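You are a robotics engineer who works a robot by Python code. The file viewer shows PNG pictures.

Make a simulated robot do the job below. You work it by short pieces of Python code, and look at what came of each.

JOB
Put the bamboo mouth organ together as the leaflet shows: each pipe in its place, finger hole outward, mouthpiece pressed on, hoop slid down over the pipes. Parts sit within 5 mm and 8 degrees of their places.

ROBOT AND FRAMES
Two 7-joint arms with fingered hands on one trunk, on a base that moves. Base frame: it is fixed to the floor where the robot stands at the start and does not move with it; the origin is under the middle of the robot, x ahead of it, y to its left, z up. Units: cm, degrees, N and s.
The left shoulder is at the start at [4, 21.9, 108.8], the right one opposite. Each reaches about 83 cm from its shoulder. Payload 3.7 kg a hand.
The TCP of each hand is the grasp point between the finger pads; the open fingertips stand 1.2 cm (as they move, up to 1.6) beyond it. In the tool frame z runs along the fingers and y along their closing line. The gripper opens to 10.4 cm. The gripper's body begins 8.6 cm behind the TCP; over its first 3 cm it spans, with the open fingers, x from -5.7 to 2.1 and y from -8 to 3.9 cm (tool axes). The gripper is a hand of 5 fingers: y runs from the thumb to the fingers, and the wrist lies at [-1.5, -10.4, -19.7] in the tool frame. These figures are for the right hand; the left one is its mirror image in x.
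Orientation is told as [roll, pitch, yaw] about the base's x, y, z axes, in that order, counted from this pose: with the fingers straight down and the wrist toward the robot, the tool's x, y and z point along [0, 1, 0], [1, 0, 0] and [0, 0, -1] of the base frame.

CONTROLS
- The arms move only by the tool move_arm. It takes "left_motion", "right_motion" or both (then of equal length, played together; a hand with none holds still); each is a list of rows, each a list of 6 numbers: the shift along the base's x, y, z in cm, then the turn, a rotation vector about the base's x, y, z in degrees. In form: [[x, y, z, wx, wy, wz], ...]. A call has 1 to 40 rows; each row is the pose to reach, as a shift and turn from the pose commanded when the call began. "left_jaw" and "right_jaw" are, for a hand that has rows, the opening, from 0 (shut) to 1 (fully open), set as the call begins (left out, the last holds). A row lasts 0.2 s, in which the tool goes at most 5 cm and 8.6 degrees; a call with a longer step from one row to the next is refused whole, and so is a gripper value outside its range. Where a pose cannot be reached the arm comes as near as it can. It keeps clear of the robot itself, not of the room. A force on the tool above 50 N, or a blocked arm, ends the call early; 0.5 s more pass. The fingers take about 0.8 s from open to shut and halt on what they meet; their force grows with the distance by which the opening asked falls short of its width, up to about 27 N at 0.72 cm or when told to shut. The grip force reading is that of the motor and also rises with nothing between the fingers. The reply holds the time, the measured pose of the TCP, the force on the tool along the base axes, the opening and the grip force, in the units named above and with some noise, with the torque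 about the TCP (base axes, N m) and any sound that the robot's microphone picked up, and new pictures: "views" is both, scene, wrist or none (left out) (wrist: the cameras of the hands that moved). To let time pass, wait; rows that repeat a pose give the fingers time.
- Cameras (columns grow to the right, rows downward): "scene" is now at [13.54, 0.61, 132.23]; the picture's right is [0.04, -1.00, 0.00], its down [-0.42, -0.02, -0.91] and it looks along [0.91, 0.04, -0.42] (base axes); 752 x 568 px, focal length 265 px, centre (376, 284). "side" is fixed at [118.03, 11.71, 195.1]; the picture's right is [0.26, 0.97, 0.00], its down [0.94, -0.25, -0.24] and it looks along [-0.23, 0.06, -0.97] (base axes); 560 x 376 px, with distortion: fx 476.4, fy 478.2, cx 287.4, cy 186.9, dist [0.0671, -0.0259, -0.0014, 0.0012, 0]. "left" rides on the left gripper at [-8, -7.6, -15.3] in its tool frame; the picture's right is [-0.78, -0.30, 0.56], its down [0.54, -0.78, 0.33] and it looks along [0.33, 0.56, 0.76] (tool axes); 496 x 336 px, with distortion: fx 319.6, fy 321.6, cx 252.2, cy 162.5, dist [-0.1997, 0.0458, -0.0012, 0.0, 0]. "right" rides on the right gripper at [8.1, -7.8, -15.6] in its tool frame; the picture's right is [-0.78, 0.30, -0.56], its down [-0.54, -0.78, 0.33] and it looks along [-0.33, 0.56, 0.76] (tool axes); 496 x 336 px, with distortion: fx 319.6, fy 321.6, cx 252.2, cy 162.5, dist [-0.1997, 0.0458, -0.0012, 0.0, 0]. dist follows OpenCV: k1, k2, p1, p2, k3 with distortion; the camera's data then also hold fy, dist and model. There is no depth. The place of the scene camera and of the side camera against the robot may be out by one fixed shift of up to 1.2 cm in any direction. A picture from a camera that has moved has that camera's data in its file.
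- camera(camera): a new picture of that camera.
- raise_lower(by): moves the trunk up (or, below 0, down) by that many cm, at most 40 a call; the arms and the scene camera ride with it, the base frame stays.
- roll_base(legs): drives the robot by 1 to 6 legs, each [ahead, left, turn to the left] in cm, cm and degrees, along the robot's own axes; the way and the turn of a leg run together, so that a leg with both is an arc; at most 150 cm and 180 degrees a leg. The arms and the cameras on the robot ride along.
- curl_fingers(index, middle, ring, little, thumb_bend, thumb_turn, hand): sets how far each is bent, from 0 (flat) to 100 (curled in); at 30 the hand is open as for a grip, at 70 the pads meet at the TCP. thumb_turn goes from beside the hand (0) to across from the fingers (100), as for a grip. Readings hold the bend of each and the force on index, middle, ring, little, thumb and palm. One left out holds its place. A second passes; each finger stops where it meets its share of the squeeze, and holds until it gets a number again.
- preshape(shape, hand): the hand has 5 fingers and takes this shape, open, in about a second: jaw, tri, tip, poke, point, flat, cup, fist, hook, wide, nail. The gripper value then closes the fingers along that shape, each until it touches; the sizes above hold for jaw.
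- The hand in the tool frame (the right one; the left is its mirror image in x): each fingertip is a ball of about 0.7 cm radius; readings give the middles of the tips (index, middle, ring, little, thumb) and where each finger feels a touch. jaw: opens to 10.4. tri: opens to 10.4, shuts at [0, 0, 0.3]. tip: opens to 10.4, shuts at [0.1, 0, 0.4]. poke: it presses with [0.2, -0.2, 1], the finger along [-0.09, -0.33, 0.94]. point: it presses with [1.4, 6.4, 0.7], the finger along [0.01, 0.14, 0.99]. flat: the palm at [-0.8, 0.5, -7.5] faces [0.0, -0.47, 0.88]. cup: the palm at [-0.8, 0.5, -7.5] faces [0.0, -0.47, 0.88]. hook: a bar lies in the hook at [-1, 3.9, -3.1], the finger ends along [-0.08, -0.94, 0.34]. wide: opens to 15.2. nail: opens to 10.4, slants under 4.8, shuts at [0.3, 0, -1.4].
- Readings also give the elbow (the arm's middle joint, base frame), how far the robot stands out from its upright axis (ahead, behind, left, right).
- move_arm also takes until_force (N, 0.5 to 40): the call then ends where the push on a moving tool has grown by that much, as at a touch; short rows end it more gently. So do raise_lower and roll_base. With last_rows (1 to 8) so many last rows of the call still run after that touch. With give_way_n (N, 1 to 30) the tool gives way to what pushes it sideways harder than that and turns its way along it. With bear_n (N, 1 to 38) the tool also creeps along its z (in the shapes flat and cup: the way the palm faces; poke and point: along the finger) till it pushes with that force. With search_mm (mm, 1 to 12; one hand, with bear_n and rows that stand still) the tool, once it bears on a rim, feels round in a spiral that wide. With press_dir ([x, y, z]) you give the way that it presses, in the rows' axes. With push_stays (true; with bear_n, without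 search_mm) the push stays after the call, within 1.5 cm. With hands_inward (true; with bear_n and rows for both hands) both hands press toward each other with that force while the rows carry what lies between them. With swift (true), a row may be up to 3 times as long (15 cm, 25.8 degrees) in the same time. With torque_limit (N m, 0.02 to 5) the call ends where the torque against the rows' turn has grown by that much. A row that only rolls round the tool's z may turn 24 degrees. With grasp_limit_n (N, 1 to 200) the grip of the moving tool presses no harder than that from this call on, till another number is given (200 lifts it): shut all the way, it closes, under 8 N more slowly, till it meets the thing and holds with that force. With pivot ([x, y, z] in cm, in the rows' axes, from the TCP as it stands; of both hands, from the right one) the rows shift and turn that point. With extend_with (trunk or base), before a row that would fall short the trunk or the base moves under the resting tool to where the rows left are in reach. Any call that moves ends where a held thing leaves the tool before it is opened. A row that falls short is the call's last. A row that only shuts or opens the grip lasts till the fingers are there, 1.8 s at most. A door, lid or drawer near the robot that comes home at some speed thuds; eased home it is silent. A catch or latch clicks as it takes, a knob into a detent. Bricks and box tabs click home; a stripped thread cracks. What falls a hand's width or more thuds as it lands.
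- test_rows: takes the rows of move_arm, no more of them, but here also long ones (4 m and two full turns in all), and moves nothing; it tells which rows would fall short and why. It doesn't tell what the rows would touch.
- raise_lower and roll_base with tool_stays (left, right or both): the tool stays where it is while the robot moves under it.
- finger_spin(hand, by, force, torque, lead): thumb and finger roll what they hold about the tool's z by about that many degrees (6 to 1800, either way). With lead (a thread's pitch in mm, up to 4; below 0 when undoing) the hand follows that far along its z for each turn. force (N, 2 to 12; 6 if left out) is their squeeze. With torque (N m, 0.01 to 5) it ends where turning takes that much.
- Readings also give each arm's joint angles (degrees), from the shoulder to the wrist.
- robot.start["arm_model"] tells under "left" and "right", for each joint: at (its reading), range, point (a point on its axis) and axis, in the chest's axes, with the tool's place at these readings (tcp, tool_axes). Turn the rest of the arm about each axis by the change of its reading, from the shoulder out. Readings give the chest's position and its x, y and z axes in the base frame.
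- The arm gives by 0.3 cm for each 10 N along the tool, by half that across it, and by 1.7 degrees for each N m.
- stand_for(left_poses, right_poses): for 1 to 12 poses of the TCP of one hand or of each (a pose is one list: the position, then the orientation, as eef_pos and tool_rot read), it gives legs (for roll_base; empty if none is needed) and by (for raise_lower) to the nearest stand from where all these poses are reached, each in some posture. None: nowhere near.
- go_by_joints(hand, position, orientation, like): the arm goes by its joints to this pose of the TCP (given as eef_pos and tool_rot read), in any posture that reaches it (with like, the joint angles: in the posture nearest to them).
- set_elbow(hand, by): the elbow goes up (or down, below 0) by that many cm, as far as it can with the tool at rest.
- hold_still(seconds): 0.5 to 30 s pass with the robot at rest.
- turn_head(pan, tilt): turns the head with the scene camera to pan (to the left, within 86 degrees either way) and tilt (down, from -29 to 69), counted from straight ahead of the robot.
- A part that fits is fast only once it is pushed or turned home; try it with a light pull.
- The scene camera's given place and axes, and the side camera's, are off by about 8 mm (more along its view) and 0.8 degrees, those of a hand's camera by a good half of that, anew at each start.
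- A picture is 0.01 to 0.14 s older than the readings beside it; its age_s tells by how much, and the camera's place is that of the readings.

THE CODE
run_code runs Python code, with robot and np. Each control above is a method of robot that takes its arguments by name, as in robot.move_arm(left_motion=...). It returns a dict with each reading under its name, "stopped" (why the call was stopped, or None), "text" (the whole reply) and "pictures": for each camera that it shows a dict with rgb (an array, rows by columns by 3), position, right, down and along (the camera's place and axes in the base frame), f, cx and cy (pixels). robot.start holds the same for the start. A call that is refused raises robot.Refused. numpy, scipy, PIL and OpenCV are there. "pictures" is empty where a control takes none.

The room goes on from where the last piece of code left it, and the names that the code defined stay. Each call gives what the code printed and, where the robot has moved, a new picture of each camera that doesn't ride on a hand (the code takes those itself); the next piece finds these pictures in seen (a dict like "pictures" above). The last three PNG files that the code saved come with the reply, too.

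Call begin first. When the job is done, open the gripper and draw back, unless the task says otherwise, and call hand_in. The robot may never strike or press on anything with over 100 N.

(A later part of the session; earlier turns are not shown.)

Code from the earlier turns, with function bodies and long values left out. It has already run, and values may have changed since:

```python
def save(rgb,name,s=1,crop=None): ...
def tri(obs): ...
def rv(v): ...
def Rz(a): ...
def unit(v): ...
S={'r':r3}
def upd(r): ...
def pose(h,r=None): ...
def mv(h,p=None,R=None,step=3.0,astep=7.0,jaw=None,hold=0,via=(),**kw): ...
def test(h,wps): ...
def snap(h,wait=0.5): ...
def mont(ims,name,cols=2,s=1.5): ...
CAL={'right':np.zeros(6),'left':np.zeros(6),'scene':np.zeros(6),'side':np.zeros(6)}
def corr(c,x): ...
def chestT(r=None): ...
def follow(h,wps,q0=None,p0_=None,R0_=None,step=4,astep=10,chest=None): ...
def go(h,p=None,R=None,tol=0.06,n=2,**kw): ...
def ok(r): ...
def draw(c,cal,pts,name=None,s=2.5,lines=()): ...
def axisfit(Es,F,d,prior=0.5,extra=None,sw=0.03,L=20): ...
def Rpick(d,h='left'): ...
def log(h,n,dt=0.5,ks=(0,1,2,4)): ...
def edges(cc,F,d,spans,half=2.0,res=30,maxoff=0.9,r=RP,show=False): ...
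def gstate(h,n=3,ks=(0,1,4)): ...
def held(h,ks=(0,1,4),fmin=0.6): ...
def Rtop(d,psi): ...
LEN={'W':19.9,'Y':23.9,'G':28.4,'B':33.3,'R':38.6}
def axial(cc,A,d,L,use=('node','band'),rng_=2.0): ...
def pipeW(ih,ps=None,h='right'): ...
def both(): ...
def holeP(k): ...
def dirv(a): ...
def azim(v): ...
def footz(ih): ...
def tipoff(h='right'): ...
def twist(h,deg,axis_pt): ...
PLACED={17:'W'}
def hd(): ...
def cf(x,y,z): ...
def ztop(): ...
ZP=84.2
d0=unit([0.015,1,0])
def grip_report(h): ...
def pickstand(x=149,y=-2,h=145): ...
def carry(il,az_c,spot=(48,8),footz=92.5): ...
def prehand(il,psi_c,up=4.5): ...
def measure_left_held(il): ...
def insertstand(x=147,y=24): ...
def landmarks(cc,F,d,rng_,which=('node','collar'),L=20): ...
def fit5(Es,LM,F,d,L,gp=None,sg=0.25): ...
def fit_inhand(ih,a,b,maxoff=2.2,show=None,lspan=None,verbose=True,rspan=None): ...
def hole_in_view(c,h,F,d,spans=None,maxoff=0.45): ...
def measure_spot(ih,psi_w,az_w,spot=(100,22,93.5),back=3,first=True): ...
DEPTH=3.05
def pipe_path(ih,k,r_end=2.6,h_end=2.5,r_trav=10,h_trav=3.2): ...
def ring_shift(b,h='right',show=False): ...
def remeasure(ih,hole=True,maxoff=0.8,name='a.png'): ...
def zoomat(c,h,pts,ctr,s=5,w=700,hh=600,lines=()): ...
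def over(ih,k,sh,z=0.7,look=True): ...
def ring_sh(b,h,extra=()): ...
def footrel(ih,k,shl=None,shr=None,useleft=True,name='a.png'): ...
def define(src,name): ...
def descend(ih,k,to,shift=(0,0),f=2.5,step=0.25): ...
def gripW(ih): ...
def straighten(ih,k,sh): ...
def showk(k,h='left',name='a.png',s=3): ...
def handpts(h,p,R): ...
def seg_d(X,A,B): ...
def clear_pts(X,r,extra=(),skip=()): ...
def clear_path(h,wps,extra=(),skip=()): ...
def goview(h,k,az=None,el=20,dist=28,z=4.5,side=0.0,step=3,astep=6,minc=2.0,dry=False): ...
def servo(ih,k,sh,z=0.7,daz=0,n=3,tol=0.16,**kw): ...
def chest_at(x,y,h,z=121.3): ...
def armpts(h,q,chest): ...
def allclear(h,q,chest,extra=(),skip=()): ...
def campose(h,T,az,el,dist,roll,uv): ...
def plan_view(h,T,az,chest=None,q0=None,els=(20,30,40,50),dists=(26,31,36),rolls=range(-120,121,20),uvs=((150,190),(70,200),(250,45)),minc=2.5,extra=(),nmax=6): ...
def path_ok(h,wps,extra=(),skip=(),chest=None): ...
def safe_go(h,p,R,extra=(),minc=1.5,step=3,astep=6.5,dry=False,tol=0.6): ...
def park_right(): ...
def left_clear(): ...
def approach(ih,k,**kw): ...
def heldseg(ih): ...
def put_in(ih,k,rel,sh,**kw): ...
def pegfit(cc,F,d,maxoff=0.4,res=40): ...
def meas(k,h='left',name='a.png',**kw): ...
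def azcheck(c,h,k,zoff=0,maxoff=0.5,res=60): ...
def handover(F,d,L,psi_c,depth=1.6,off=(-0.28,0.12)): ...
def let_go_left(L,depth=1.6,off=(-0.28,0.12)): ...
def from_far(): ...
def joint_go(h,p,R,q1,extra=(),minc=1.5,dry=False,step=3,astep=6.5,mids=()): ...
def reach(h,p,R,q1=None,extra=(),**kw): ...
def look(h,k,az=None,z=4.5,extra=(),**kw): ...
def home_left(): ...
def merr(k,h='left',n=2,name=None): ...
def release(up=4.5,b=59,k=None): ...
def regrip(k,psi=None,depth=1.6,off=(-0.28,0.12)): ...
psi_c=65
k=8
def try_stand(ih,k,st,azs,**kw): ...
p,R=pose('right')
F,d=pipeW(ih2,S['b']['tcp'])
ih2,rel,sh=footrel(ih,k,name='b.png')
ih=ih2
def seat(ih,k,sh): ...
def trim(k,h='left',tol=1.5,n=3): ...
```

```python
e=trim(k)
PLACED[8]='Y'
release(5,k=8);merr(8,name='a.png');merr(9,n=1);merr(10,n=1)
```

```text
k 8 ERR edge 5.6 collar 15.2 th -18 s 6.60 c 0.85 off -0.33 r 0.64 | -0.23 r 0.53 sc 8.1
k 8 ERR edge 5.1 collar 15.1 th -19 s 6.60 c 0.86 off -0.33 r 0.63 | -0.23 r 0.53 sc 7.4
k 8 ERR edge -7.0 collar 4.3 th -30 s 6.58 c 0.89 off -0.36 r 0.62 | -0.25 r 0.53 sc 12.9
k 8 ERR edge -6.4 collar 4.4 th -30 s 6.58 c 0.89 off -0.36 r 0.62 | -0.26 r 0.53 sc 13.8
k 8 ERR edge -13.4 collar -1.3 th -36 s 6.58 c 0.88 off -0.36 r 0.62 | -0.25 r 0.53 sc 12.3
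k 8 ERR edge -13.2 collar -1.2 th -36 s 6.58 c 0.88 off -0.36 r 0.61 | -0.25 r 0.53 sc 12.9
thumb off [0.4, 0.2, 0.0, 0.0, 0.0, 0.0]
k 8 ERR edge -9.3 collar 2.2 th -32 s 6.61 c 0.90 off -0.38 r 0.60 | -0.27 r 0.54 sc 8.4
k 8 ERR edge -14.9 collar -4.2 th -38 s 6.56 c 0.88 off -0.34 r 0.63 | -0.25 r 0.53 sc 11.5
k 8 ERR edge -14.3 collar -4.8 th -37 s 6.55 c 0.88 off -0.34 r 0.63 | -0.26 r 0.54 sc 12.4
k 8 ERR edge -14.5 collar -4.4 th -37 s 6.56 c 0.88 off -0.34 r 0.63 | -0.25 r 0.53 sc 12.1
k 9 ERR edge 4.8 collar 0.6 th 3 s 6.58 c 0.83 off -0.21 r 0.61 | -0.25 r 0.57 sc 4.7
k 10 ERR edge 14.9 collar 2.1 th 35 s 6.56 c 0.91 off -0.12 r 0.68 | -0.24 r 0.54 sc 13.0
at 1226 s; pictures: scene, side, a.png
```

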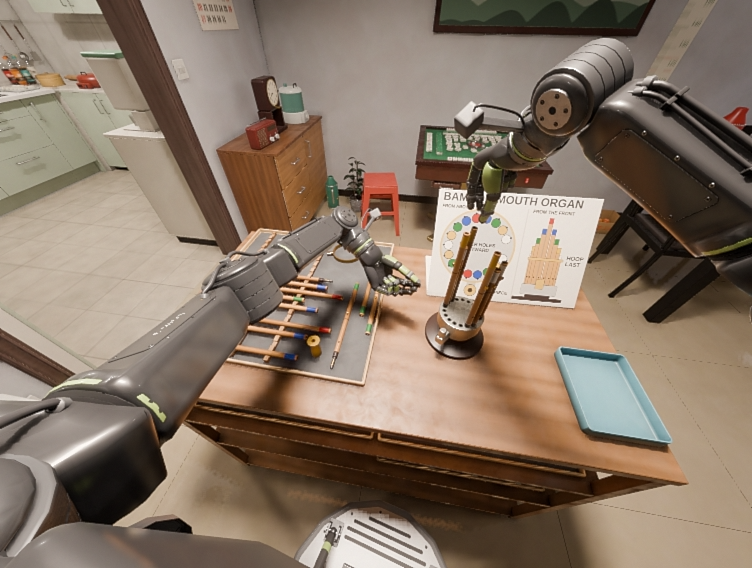

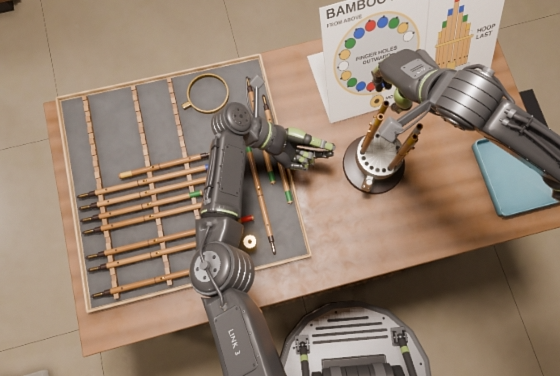

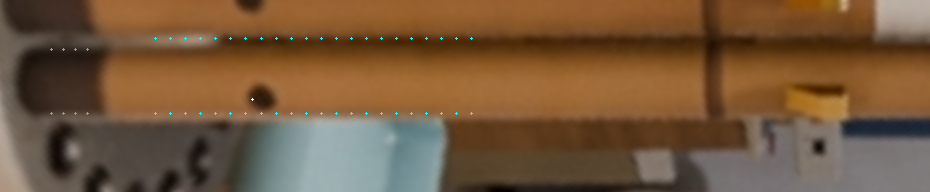

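```python
import io,contextlib
def merr(k,h='left',n=2,name=None):
    with contextlib.redirect_stdout(io.StringIO()): v=[meas(k,h,name=name)[1] for i in range(n)]
    print('  err',k,np.round(v,1));return float(np.mean(v))
def retrim(k,psi=None,h='left',tol=2.2,n=3):
    e=merr(k,h)
    for i in range(n):
        if abs(e)<tol: break
        regrip(k,psi);trim(k,h);release(4.5);e=merr(k,h,name='a.png')
    return e
retrim(8,205)
```

```text
err 8 [-4.5 -3.9]
1233.4 ff [1.2, 0.2, 0.0, 0.0, 1.1, 0.0] b [65, 68, 100, 100, 68, 100] tips [[1.34, 0.5], [1.0, 0.39], [-0.94, 0.34]] touch [[0.35, 0.75, 0.51], None, [0.0, -0.35, 0.21]] g 1.5 o 0.92
1233.9 ff [3.4, 0.2, 0.1, 0.0, 3.6, 0.0] b [66, 68, 100, 100, 69, 100] tips [[1.09, 0.54], [1.0, 0.39], [-0.94, 0.34]] touch [[0.25, 0.68, 0.67], None, [-0.06, -0.42, 0.26]] g 3.6 o 0.73
  err 8 [-7.2 -7.1]
  err 8 [-0.8 -1.1]
  err 8 [-7.1 -7.6]
1249.2 ff [0.0, 4.1, 0.0, 0.0, 4.1, 0.0] b [68, 66, 100, 100, 69, 100] tips [[1.0, 0.44], [1.06, 0.49], [-0.88, 0.32]] touch [None, [-0.95, 0.7, 0.47], [-0.29, -0.38, 0.32]] g 3.7 o 0.5
1249.7 ff [0.0, 4.2, 0.1, 0.0, 4.1, 0.0] b [68, 66, 100, 100, 69, 100] tips [[1.0, 0.44], [1.06, 0.49], [-0.88, 0.32]] touch [None, [-0.93, 0.67, 0.45], [-0.32, -0.38, 0.39]] g 4.1 o 0.5
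  err 8 [-17.1 -19.9]
  err 8 [2.7 2.1]
  err 8 [ 0.3 -0.2]
  err 8 [9.8 9.4]
1267.3 ff [0.9, 3.9, 0.0, 0.1, 4.0, 0.0] b [67, 67, 100, 100, 67, 100] tips [[0.96, 0.38], [0.98, 0.48], [-0.91, 0.34]] touch [[0.25, 0.6, 0.36], [-0.66, 0.6, 0.49], [-0.06, -0.38, 0.29]] g 4.3 o 0.64
1267.8 ff [1.4, 3.2, 0.1, 0.1, 3.8, 0.0] b [67, 67, 100, 100, 67, 100] tips [[1.03, 0.42], [1.0, 0.52], [-0.91, 0.34]] touch [[0.15, 0.6, 0.37], [-0.66, 0.57, 0.54], [-0.04, -0.36, 0.32]] g 5.0 o 0.56
  err 8 [7.7 6.7]
  err 8 [0.5 0.6]
  err 8 [3.9 3.5]
at 1276 s; pictures: scene, side, a.png
```

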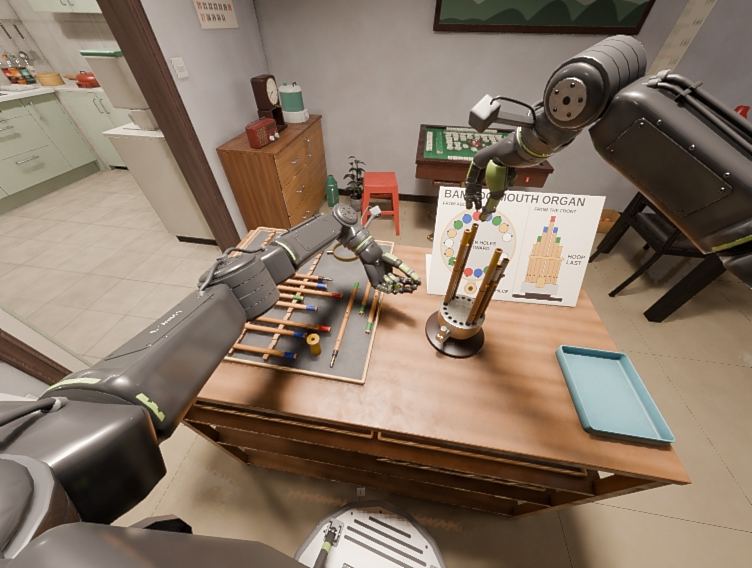

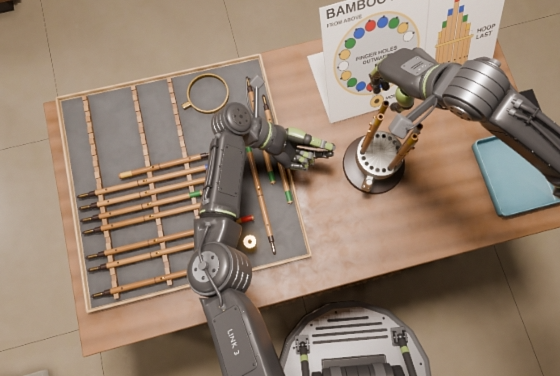

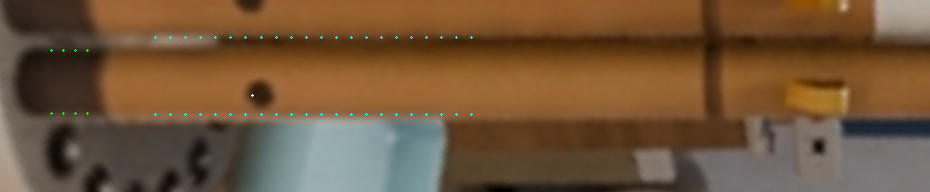

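```python
def regrip_tri(k,psi=None,depth=1.5,off=(0.0,-0.05),lim=3,jaw=0.2):
    p,R=pose('right');psi=azim(R[:,1]) if psi is None else psi
    Rr=Rtop([0,0,1],psi);top=holeP(k)+[0,0,LEN[PLACED[k]]-DEPTH];gp=top-[0,0,depth]-Rr@[off[0],off[1],0.35]
    ok(go('right',gp+[0,0,3.2],Rr,step=1.5,tol=0.1,jaw=jaw))
    r=mv('right',gp,Rr,step=0.6,until_force=3,hold=1)
    if r['stopped']: raise RuntimeError('touch')
    go('right',gp,Rr,tol=0.05,n=2)
    upd(robot.move_arm(right_motion=[[0,0,0,0,0,0]]*3,right_jaw=0.0,grasp_limit_n=lim));log('right',1,ks=(0,1,4))
def release_tri(up=4.5,jaw=0.2):
    upd(robot.move_arm(right_motion=[[0,0,0,0,0,0]]*2,right_jaw=jaw))
    p,R=pose('right');return mv('right',p+[0,0,up],R,step=0.8,until_force=4)
def retrim(k,psi=None,h='left',tol=2.2,n=3,**kw):
    e=merr(k,h)
    for i in range(n):
        if abs(e)<tol: break
        regrip_tri(k,psi,**kw);trim(k,h);release_tri(4.5);e=merr(k,h,name='a.png')
    return e
retrim(8,208)
```

```text
err 8 [4.4 4.5]
1285.9 ff [2.0, 2.4, 0.1, 0.0, 3.6, 0.0] b [70, 69, 98, 99, 67, 100] tips [[0.68, 0.47], [0.79, 0.41], [-1.35, 0.34]] touch [[0.4, 0.23, 0.41], [-0.48, 0.37, 0.35], [0.0, -0.71, 0.3]] g 2.6 o 0.38
  err 8 [2.3 2.2]
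  err 8 [0.2 0.6]
  err 8 [2.1 2.6]
1300.3 ff [1.5, 1.8, 0.0, 0.0, 3.0, 0.0] b [66, 68, 98, 99, 68, 100] tips [[1.01, 0.41], [0.94, 0.43], [-1.05, 0.31]] touch [[0.64, 0.58, 0.37], [-0.41, 0.51, 0.37], [0.13, -0.42, 0.35]] g 3.5 o 0.42
  err 8 [2.9 2.4]
  err 8 [-1.2 -0.8]
  err 8 [-0.3 -0. ]
at 1308 s; pictures: scene, side, a.png
```

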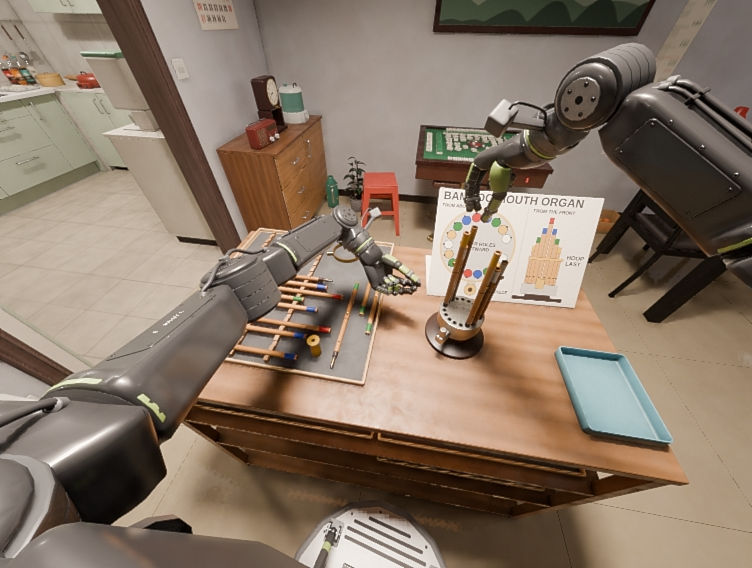

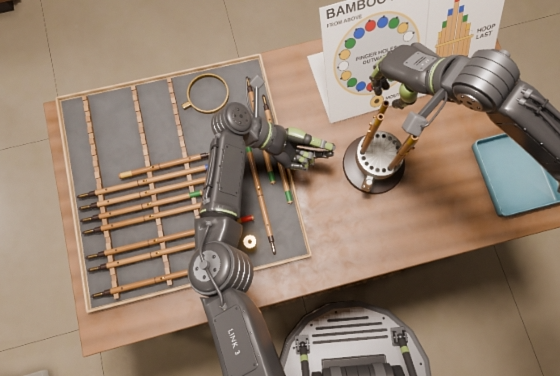

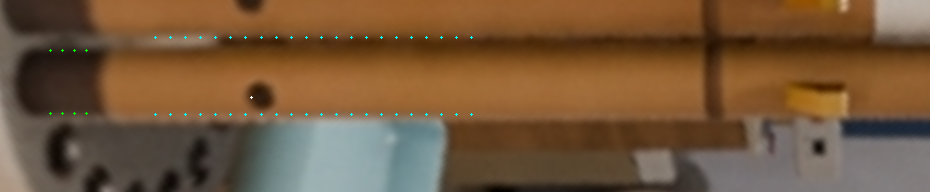

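```python
def LHr(az):
    z=-dirv(az);x=np.array([0,0,1.]);return np.stack([x,np.cross(z,x),z],1)
def hover_line(F,d,s,L,h='left',z=None,maxoff=0.6,spans=None,rev=False):
    c=snap(h);cc=corr(c,CAL[h])
    spans=spans or ([(max(4.6,s-10),s-2.2)] if rev else [(s+2.2,min(s+9,L-0.5))])
    E=edges(cc,F,d,spans,maxoff=maxoff,show=True)
    z=F[2] if z is None else z
    pl=lambda P:E['cam']+(P-E['cam'])*(z-E['cam'][2])/(P[2]-E['cam'][2])
    A,B=pl(E['Pa']),pl(E['Pb']);dn=unit(B-A);F2=A+dn*((F-A)@dn)
    o=axial(cc,F2,dn,L,use=('collar',) if rev else (('node','band') if s<13 else ('band',)),rng_=1.0)
    print('hover: lateral',np.round(E['off'],2),'w',E['w'],'axial',round(o[0],2),o[2],'dir',np.round(dn,3))
    return F2+o[0]*dn,dn,E,c
def pick(F,d,s,L,h='left',dz=0.40,dy=-0.05,jaw=0.16,usedir=False,spans=None,rev=False,stop_at_hover=False,maxoff=0.6):
    sg=-1 if rev else 1
    R=Rpick(sg*d,h);pk=F+s*d
    ok(go(h,pk+[0,0,3.2],R,jaw=jaw,via=[(pk+[2,0,9],R)] if pose(h)[0][2]>pk[2]+5 else [],tol=0.1))
    F2,d2,E,c=hover_line(F,d,s,L,h,spans=spans,rev=rev,maxoff=maxoff)
    sm=(E['sa']+E['sb'])/2
    if usedir: d=d2;F=F2;R=Rpick(sg*d,h)
    else: F=F2+sm*d2-sm*d
    if stop_at_hover:
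        mont([draw(c,CAL[h],[F+s_*d for s_ in (0,4.3,s,14.3,L)],None,1.4),E['im']],'a.png',2,1);return F,d
    pk=F+s*d;S['pick']=(F,d)
    pt=pk-R[:,2]*dz+R[:,1]*dy
    ok(go(h,pt-1.6*R[:,2],R,tol=0.06))
    r=mv(h,pt,R,step=0.3,until_force=3,hold=1)
    if r['stopped']: raise RuntimeError('touch on the way down')
    go(h,pt,R,tol=0.04,n=3)
    print('at',pose(h)[0]-pt,S['r'][h+'_finger forces'],S['r'][h+'_opening'])
    upd(robot.move_arm(**{h+'_motion':[[0,0,0,0,0,0]]*3,h+'_jaw':0.05},grasp_limit_n=5))
    grip_report(h)
    if not held(h): raise RuntimeError('no grip')
    p,R=pose(h);ok(mv(h,p+[0,0,0.5],R,step=0.25))
    upd(robot.hold_still(seconds=2.5));grip_report(h)
    if not held(h): raise RuntimeError('lost grip')
    c=snap(h);p,R=pose(h)
    il=dict(L=L,F=np.array([sg*s,0.02,0.32]),d=np.array([-sg*1.,0,0]),s=s,rev=rev)
    Fw,dw=pipeW(il,h=h);E2=edges(corr(c,CAL[h]),Fw,dw,[(max(4.6,s-9),s-1.8)] if rev else [(s+1.8,min(s+9,L-0.5))],maxoff=0.5,show=True)
    at=E2['off'][0]-(E2['off'][1]-E2['off'][0])*(E2['sa']-s)/(E2['sb']-E2['sa'])
    print('in hand: off at grip %.2f'%(at*sg),np.round(E2['off'],2))
    save(c['rgb'],'a.png',1.4)
    return il
def measure_left_held(il):
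    L=il['L'];s=il['s'];a,b=both();F,d=pipeW(il,a['tcp'],'left');ca=corr(a,CAL['left']);cb=corr(b,CAL['right']);rev=il.get('rev')
    gp=F+s*d+a['tcp'][1]@np.array([0,0.15,-0.07])
    def extra(A,dd):
        v=gp-A;return (v-(v@dd)*dd)/0.2
    for mo in (1.2,0.4):
        El=edges(ca,F,d,[(4.6,s-1.8)] if rev else [(s+1.8,min(L-0.5,s+14))],maxoff=mo,show=True)
        Er=edges(cb,F,d,[(max(s+2,L-12),L-1.0)],maxoff=mo,show=True)
        F,d,e=axisfit([El,Er],F,d,prior=2,extra=extra,sw=0.1,L=L)
        o=axial(ca,F,d,L,use=('collar',) if rev else (('node','band') if s<13 else ('band',)),rng_=1.2);F=F+o[0]*d
    p,R=a['tcp'];print('top in left tool',R.T@(F+L*d-p),'res',np.round(e,1),'ax',o[2],El['w'],Er['w'])
    mont([draw(a,CAL['left'],[F+s_*d for s_ in (4.3,14.3,L)],None,1.3),draw(b,CAL['right'],[F+s_*d for s_ in (14.3,L)],None,1.3)],'a.png',2,1)
    return F,d
park_right();home_left();pickstand()
Fy=np.array([79.7,5.1,ZP]);dy_=-d0
pk=Fy+12*dy_;R=Rpick(d0)
q1,w=follow('left',[(pk+[2,0,9],R),(pk,R),(pk+[5,2,17],R)]);print(np.round(q1),w)
for azc in (150,170,190,210):
    tgt=cf(48,8,104.5);Rt=LHr(azc+hd());q,w=follow('left',[(tgt,Rt)],q0=q1);print(azc,np.round(q),w,allclear('left',q,chestT()))
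```

```text
path clearance 2.0 margin 22
path clearance 4.2 margin 25
[149.13  -1.72 145.3 ]
[ 74.  69. -71. 106.  51. -83.  71.] (np.float64(0.00027171388077257904), np.float64(31.923017810755667))
150 [  75.   62. -103.  115. -134.  -22.  115.] (np.float64(0.0003578420111057418), np.float64(9.99010466219903)) {'pipes': np.float64(20.799062596773517), 'chest': np.float64(18.509514651757634), 'leaflet': np.float64(35.993814145448646), 'table': np.float64(6.199979855211433)}
170 [ 58.  59. -88. 127. -50. -25.  24.] (np.float64(0.0004421647906237111), np.float64(8.608033154033478)) {'pipes': np.float64(20.85221081782648), 'chest': np.float64(18.296499525938888), 'leaflet': np.float64(36.1614177148445), 'table': np.float64(6.199979575548406)}
190 [ 61.  47. -95. 132. -36. -61.   7.] (np.float64(0.0006208715701371103), np.float64(9.476848380553292)) {'pipes': np.float64(20.64604535598048), 'chest': np.float64(18.14086556824165), 'leaflet': np.float64(36.063550619575494), 'table': np.float64(6.199818298604621)}
210 [ 64.  30. -99. 128. -31. -93.   3.] (np.float64(0.0011014040988692752), np.float64(8.557694209159735)) {'pipes': np.float64(20.4223628742718), 'chest': np.float64(17.611175248965868), 'leaflet': np.float64(35.86462239198006), 'table': np.float64(6.7174043890457575)}
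at 1320 s; pictures: scene, side
```

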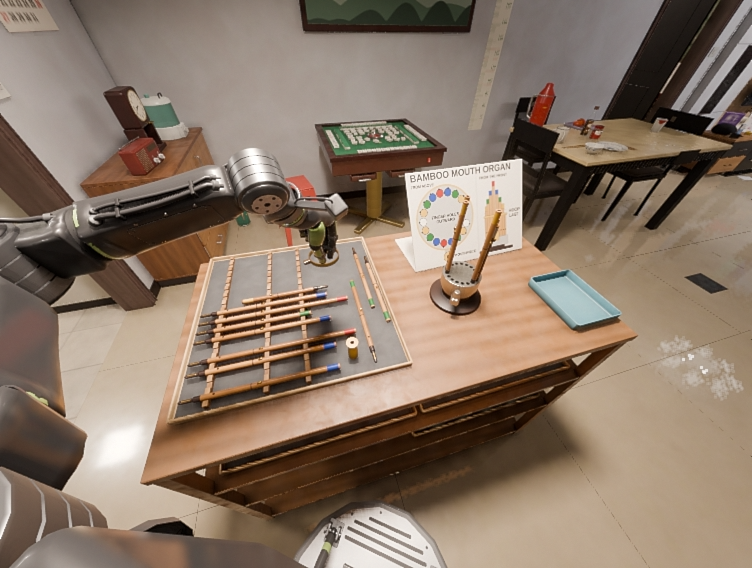

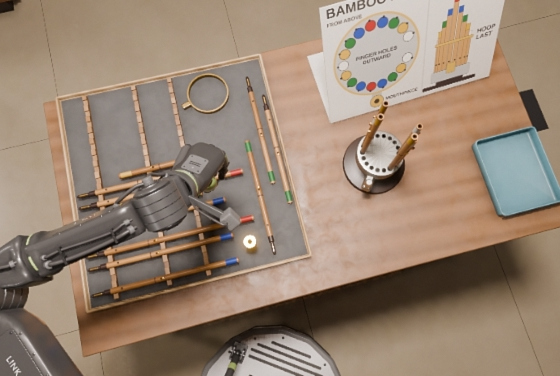

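```python
L=LEN['Y']
il=pick(Fy,dy_,12,L,rev=True)
```

```text
hover: lateral [-0.21 -0.13] w [0.64 0.67] axial 0.42 {'collar': 0.43} dir [ 0. -1.  0.]
at [ 0.05  0.01 -0.06] [0.0, 0.0, 0.0, 0.0, 2.2, 0.0] 1.87
1334.7 z 84.5 F [-0.09  0.12  0.06] ff [2.2, 1.8, 0.1, 0.0, 4.1, 0.0] tipz [0.44 0.41 0.26] tipy [ 1.07  1.12 -1.31] touchz [0.42 0.39 0.23] ang [-3. -2. -3.] o 1.12
1339.4 z 84.94 F [ 0.08 -0.2  -0.32] ff [2.3, 1.9, 0.0, 0.0, 4.2, 0.0] tipz [0.44 0.41 0.26] tipy [ 1.07  1.12 -1.31] touchz [0.42 0.41 0.26] ang [-2.  0.  0.] o 1.13
in hand: off at grip 0.19 [-0.04 -0.15]
at 1340 s; pictures: scene, side, a.png
```

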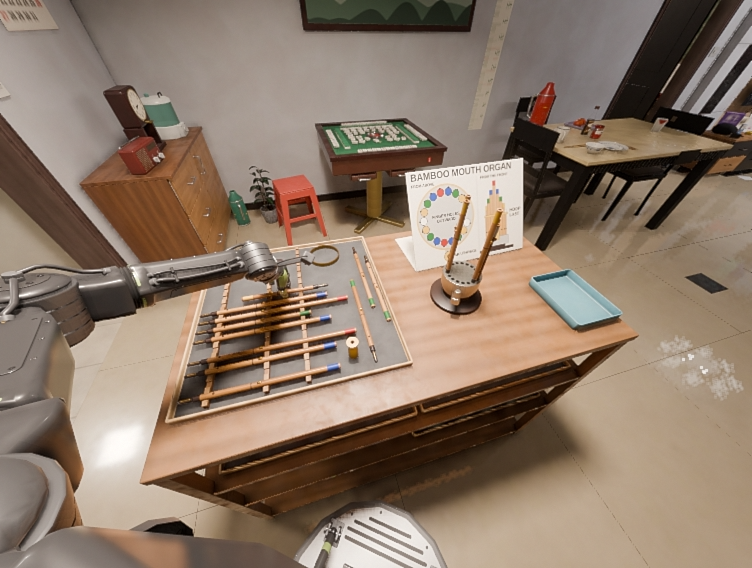

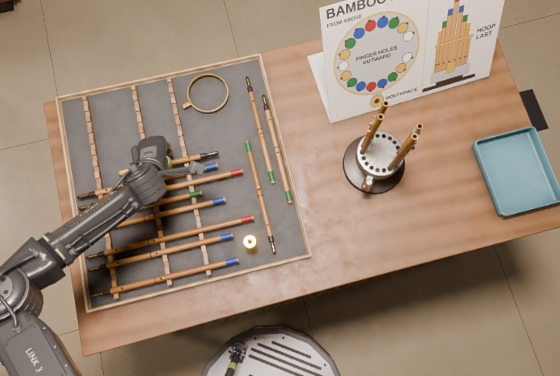

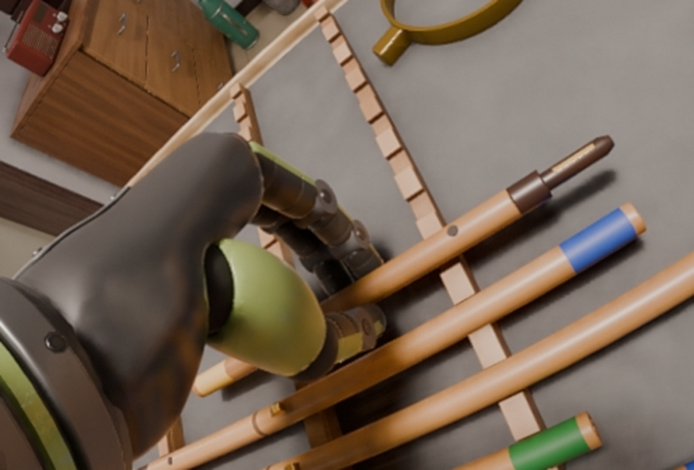

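```python
def carry_rev(il,az_c=185,spot=(52,8),footz=92.5):
    p,R=pose('left')
    if p[2]<88: ok(mv('left',p+[0,0,3.5],R,step=0.8))
    up=np.array([p[0]+3,p[1],max(p[2],92.5+il['s'])]);tgt=cf(spot[0],spot[1],footz+il['s']);Rt=LHr(az_c+hd())
    wps=[(up,R),(tgt,Rt)];c=path_ok('left',wps);t=test('left',wps)['text'].split('\n')[0];print(c,t)
    if not t.startswith('every') or c[0]<-3.5: raise RuntimeError(t)
    ok(mv('left',tgt,Rt,via=wps[:-1],step=2.2,astep=5))
    gstate('left',1);print(S['r']['left_elbow'],S['r']['left_joint angles'])
    if not held('left'): raise RuntimeError('lost grip')
carry_rev(il,185)
psi_c=-10
F,d=prehand(il,psi_c);print(F,d)
```

```text
(np.float64(1.8806464058250385), np.float64(12.635848980992876), np.float64(1.5602861926710472e-06), array([  76.12,   47.47, -107.76,  124.37,  -38.15,  -52.14,   21.75])) every row is in reach
STOPPED stopped in row 9 (left hand): the held thing left the tool; the commanded pose is now the measured one
Traceback (most recent call last):
  File "code166", line 10, in <module>
    carry_rev(il,185)
    ~~~~~~~~~^^^^^^^^
  File "code166", line 7, in carry_rev
    ok(mv('left',tgt,Rt,via=wps[:-1],step=2.2,astep=5))
    ~~^^^^^^^^^^^^^^^^^^^^^^^^^^^^^^^^^^^^^^^^^^^^^^^^^
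  File "code30", line 14, in ok
    if r['stopped'] or r.get('short'): raise RuntimeError('move failed: %s'%r['stopped'])
                                       ^^^^^^^^^^^^^^^^^^^^^^^^^^^^^^^^^^^^^^^^^^^^^^^^^^
RuntimeError: move failed: stopped in row 9 (left hand): the held thing left the tool; the commanded pose is now the measured one
at 1344 s; pictures: scene, side
```

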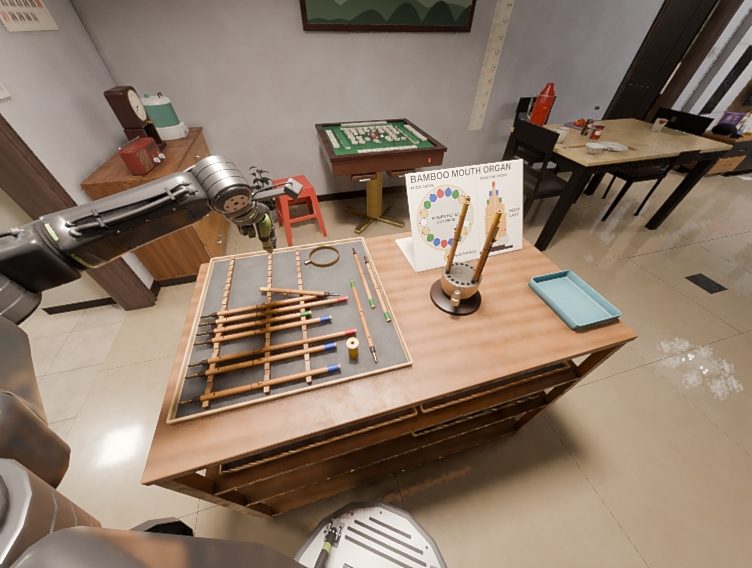

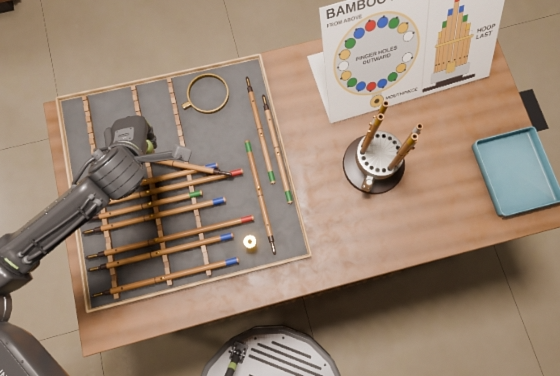

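```python
print(S['r']['text'][:900])
p,R=pose('left');print(p)
c=snap('left');save(c['rgb'],'a.png',2)
```

```text
t: 1344.0
left_eef_pos: [81.92, -7.25, 102.58]
left_tool_rot: [-0.2, 0.0, 179.2]
left_contact_force: [1.0, 0.7, 0.6]
left_torque: [0.0, 0.03, -0.02]
left_opening: 0.45
left_grasp_force: 5.0
left_shape: tri
left_bend: [70.0, 70.0, 97.0, 98.0, 68.0, 100.0]
left_finger forces: [0.0, 0.1, 0.0, 0.0, 0.0, 0.1]
left_fingertips: [[-0.8, 0.69, 0.26], [0.91, 0.73, 0.29], [2.55, -0.68, -5.9], [3.75, -0.7, -6.49], [-0.13, -0.64, 0.13]]
left_joint angles: [77.7, 70.9, -72.9, 101.6, 53.8, -79.7, 65.5]
left_elbow: [106.76, -34.27, 119.5]
right_eef_pos: [144.71, 50.16, 119.35]
right_tool_rot: [0.0, -0.1, 154.9]
right_contact_force: [-0.1, 0.6, 0.3]
right_torque: [-0.02, -0.03, -0.01]
right_opening: 1.85
right_grasp_force: 0.0
right_shape: tri
right_bend: [62.0, 62.0, 95.0, 97.0, 63.0, 100.0]
right_finger forces: [0.0, 0.0, 0.0, 0.1, 0.0, 0.1]
right_fingertips: [[0.85, 1.7, 0.46], [-0.84, 1.73, 0.36], [-
[ 81.92  -7.25 102.58]
at 1345 s; pictures: scene, side, a.png
```

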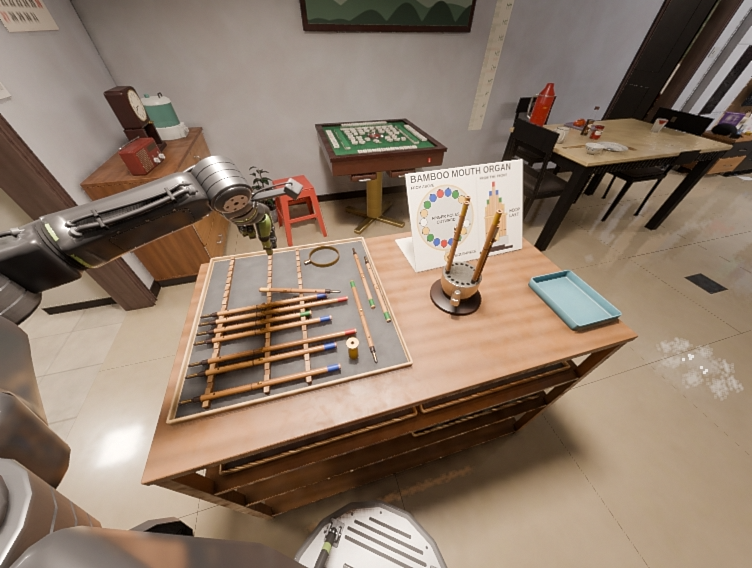

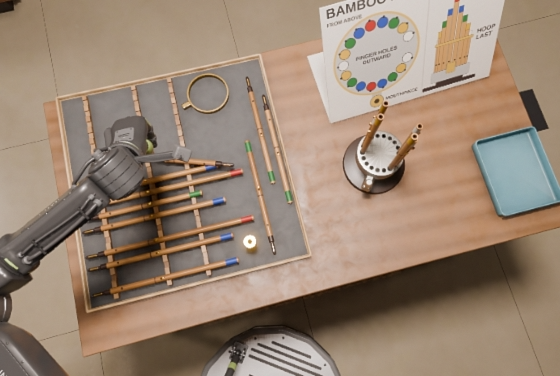

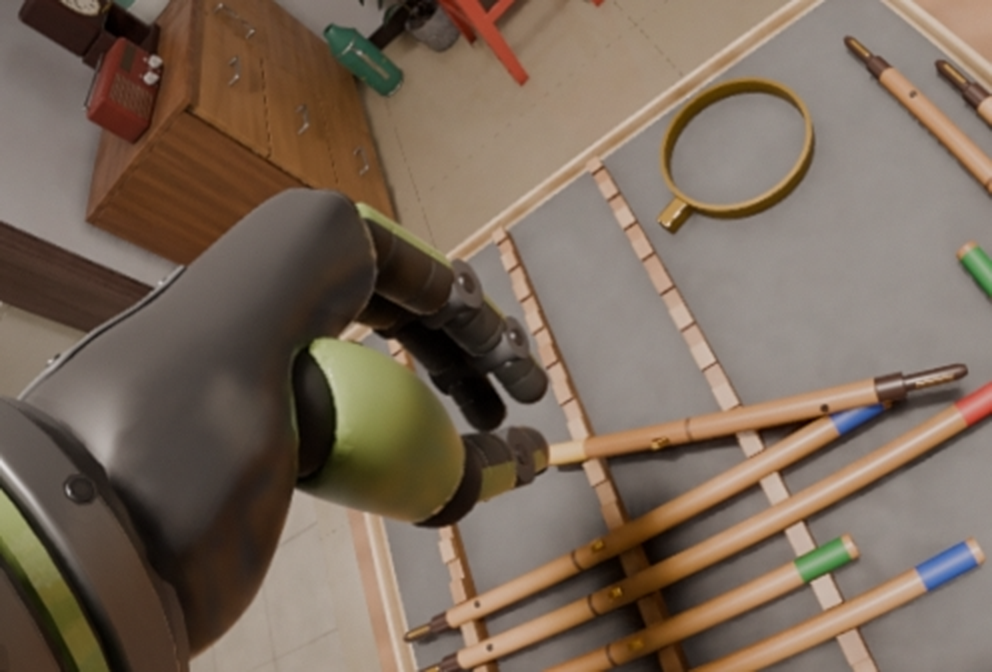

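```python
upd(robot.hold_still(seconds=2))
R=Rpick(d0)
ok(go('left',[78,-12,95],R,jaw=0.16,tol=0.2));c1=snap('left')
ok(go('left',[68,-12,95],Rz(-15)@R,tol=0.2));c2=snap('left')
mont([c1['rgb'],c2['rgb']],'a.png',1,2.5)
```

```text
at 1352 s; pictures: scene, side, a.png
```

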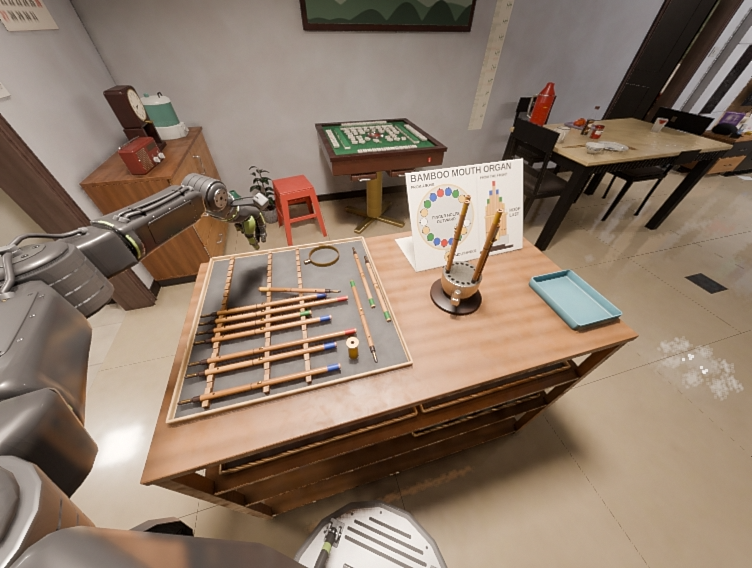

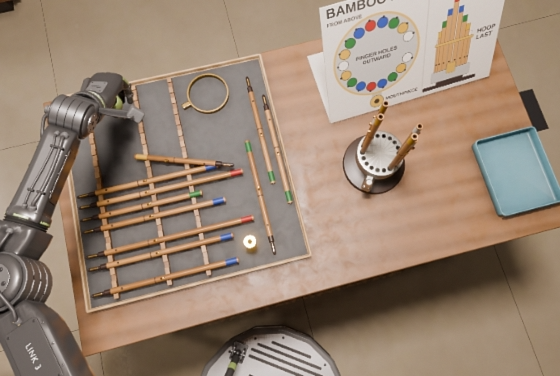

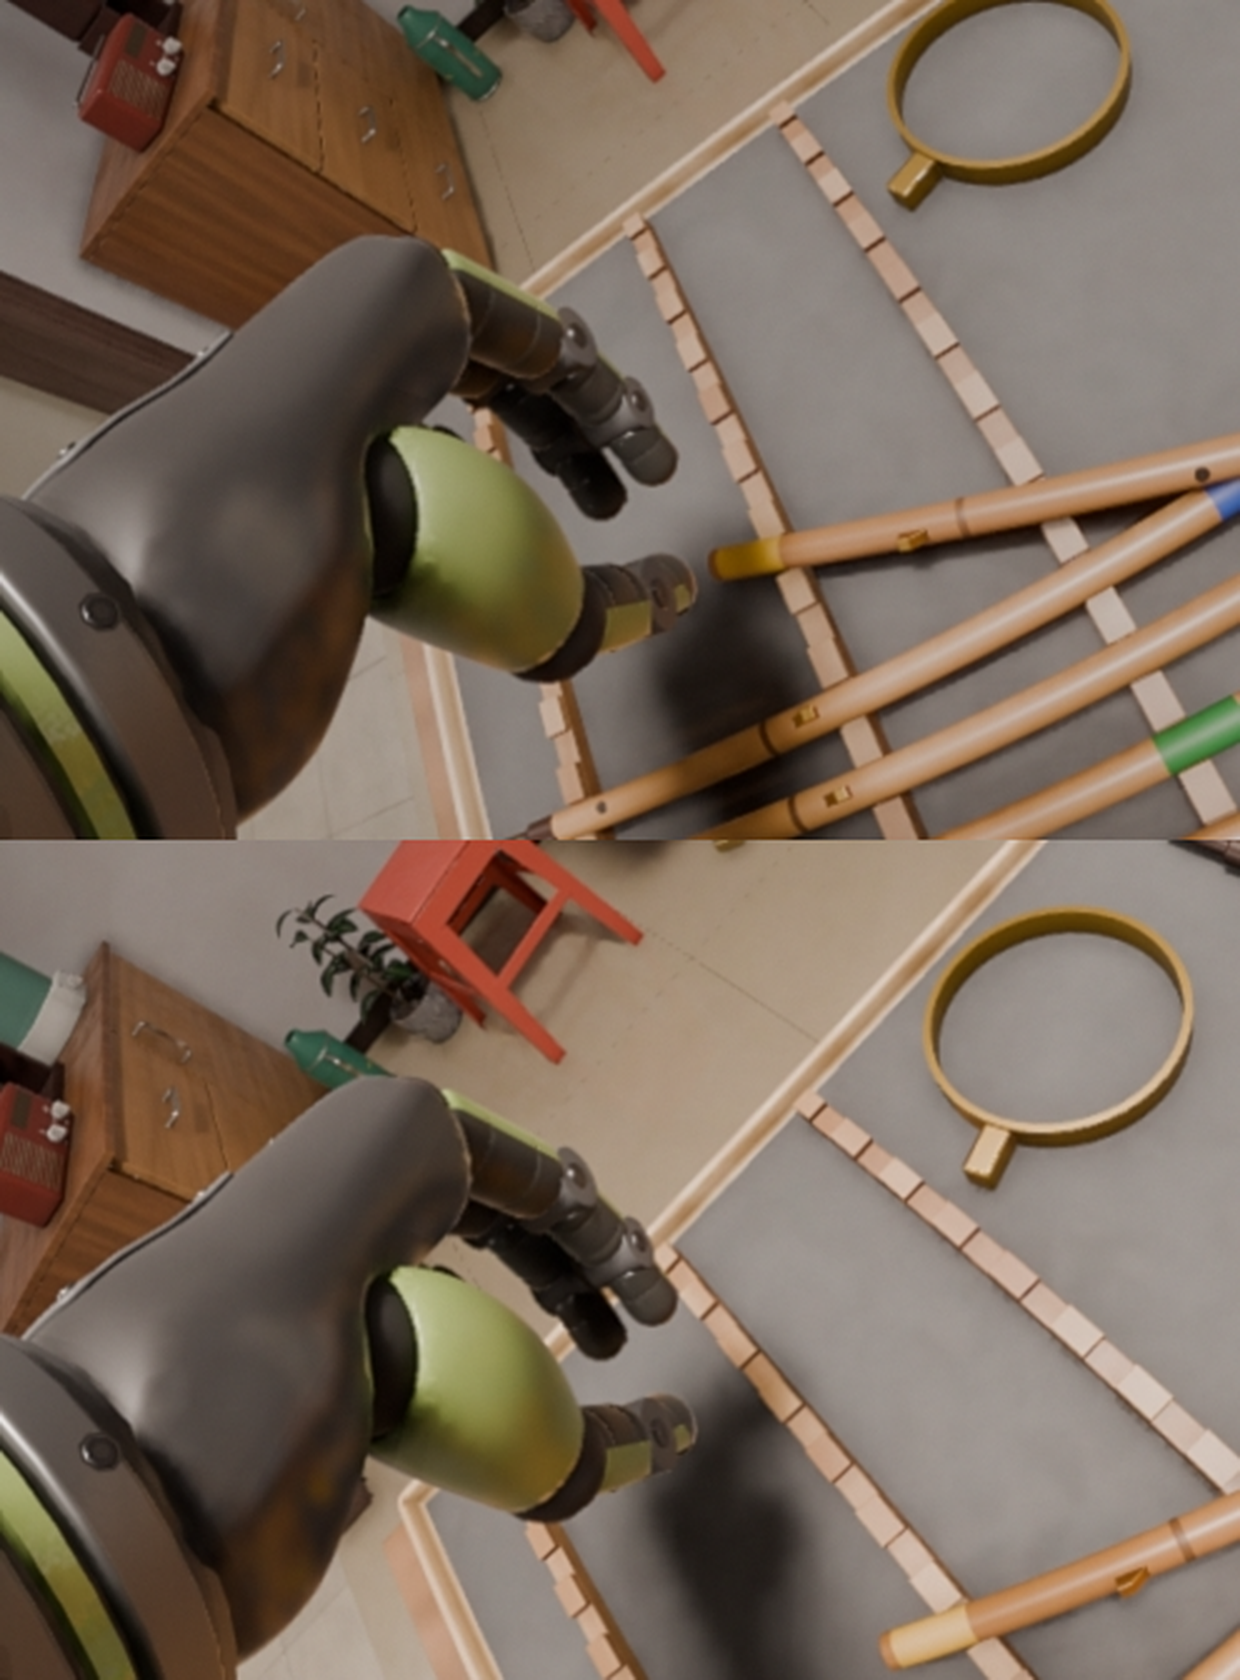

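```python
k1,k2=corr(c1,CAL['left']),corr(c2,CAL['left'])
Pb,e1=tri([(k1,782/2.5,554/2.5),(k2,971/2.5,784/2.5)]);Pn,e2=tri([(k1,962/2.5,517/2.5),(k2,1183/2.5,700/2.5)])
print(Pb,e1,Pn,e2)
Pb=Pb-[0,0,0.45];Pn=Pn-[0,0,0.45]
dd=unit(Pb-Pn);Ff=Pn-14.3*dd;print(Ff,dd)
Rr_=Rpick(-dd);ok(go('left',Ff+13*dd+[1.5,0,5],Rr_,tol=0.2,via=[(Ff+13*dd+[0,0,10],Rr_)]));c3=snap('left')
ok(go('left',Ff+13*dd+[-6,0,6],Rr_@rv([-0,0,0]),tol=0.2));c4=snap('left')
for mo in (0.9,0.35):
    Es=[edges(corr(c_,CAL['left']),Ff,dd,sp,maxoff=mo,show=True) for c_,sp in ((c1,[(8,23)]),(c2,[(12.5,23)]),(c3,[(4.6,10.5)]),(c4,[(4.6,16)]))]
    Es=[E for E in Es if E]
    Ff,dd,e=axisfit(Es,Ff,dd,prior=2,sw=0.15,L=23.9);o=axial(corr(c1,CAL['left']),Ff,dd,23.9,rng_=1.0);Ff=Ff+o[0]*dd
    print(Ff,np.round(dd,3),np.round(e,1),o)
mont([draw(c_,CAL['left'],[Ff+s_*dd for s_ in (0,4.3,14.3,23.9)],None,1.5) for c_ in (c3,c4)],'a.png',2,1)
```

```text
[ 76.69 -12.    84.83] [np.float64(0.02079446201307712), np.float64(0.020794462013083197)] [79.08 -5.78 85.54] [np.float64(0.025822397220424394), np.float64(0.02582239722041399)]
[84.18  7.49 86.63] [-0.36 -0.93 -0.11]
[84.07  7.58 86.28] [-0.35 -0.93 -0.07] [ 1.3  0.1  0.   0.7  0.1 -0.1 -0.3  0.2 -0.1 -0.7 -1.  -0.1] (np.float64(-0.00999999999999912), np.float64(1.8605887875435165), {'node': 0.0, 'band': 0.23})
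[84.07  7.59 86.26] [-0.35 -0.93 -0.07] [ 1.2  0.1 -0.   0.6  0.  -0.1 -0.3  0.1 -0.2 -0.6 -0.8 -0.1] (np.float64(8.881784197001252e-16), np.float64(1.861569543886949), {'node': 0.0, 'band': 0.24})
at 1358 s; pictures: scene, side, a.png
```

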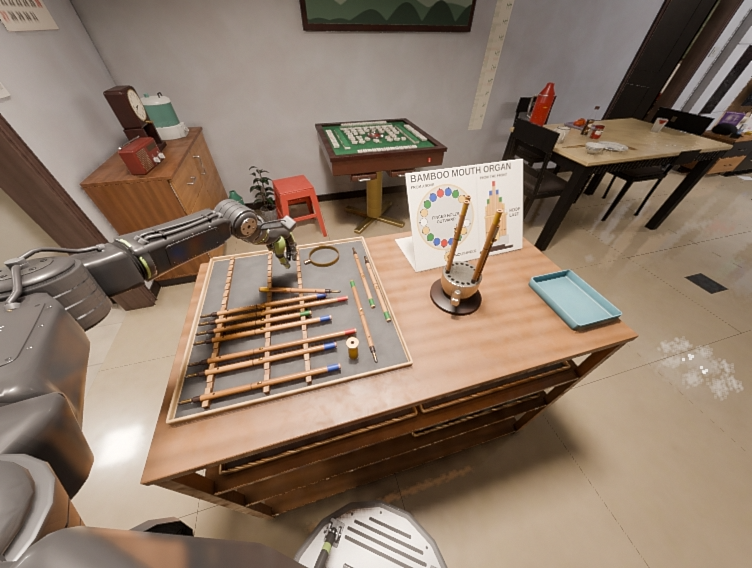

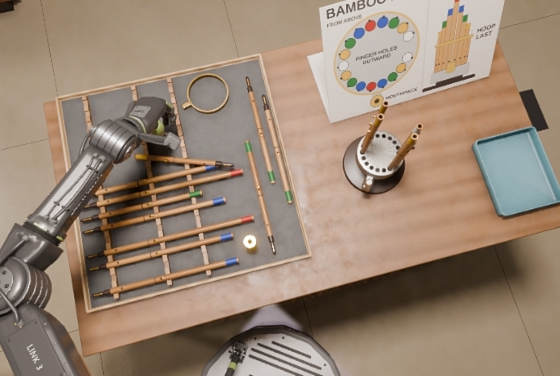

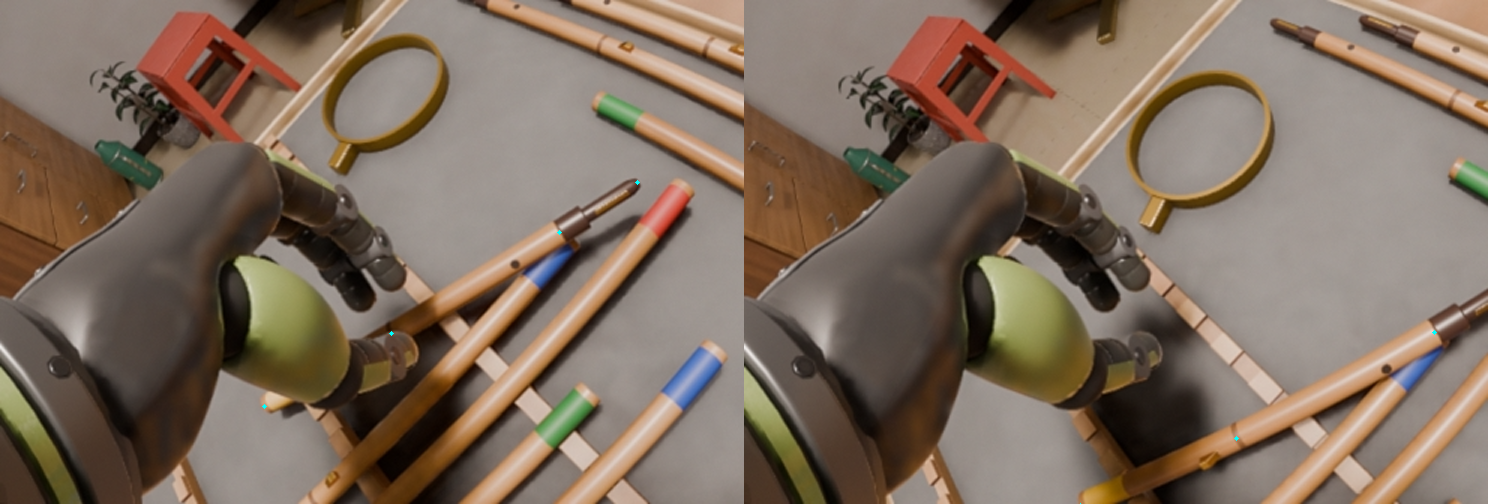

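```python
ok(go('left',Ff+12*dd+[0,0,6],Rr_,tol=0.3))
for b_ in (60,63,65,66,67,68,69,66,63):
    r=upd(robot.curl_fingers(index=b_,middle=b_,ring=100,little=100,thumb_bend=b_,hand='left'));r=upd(robot.hold_still(seconds=0.7))
    T=r['left_fingertips'];print(b_,r['left_bend'],T[0],T[1],T[4],r['left_opening'])
```

```text
60 [60.0, 60.0, 99.0, 100.0, 61.0, 100.0] [-0.6, 2.05, 0.46] [1.17, 1.96, 0.45] [0.03, -2.15, 0.32] 2.66
63 [63.0, 63.0, 100.0, 100.0, 64.0, 100.0] [-0.54, 1.56, 0.38] [1.13, 1.76, 0.47] [-0.05, -1.71, 0.38] 1.89
65 [65.0, 65.0, 100.0, 100.0, 66.0, 100.0] [-0.59, 1.31, 0.4] [1.16, 1.32, 0.33] [0.06, -1.46, 0.37] 1.33
66 [66.0, 66.0, 100.0, 100.0, 66.0, 100.0] [-0.53, 1.15, 0.43] [1.08, 1.2, 0.36] [-0.06, -1.35, 0.29] 1.12
67 [67.0, 67.0, 100.0, 100.0, 67.0, 100.0] [-0.56, 1.13, 0.42] [1.11, 1.09, 0.4] [-0.17, -1.2, 0.3] 0.88
68 [68.0, 68.0, 100.0, 100.0, 68.0, 100.0] [-0.63, 0.98, 0.37] [1.14, 0.95, 0.42] [-0.12, -1.01, 0.37] 0.57
69 [69.0, 69.0, 100.0, 100.0, 69.0, 100.0] [-0.63, 0.85, 0.38] [1.11, 0.92, 0.41] [-0.12, -1.01, 0.37] 0.34
66 [66.0, 66.0, 100.0, 100.0, 65.0, 100.0] [-0.64, 1.18, 0.37] [1.09, 1.2, 0.41] [-0.04, -1.3, 0.3] 1.12
63 [63.0, 63.0, 100.0, 100.0, 63.0, 100.0] [-0.61, 1.56, 0.36] [1.16, 1.62, 0.35] [0.05, -1.68, 0.27] 1.85
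at 1375 s; pictures: scene, side
```

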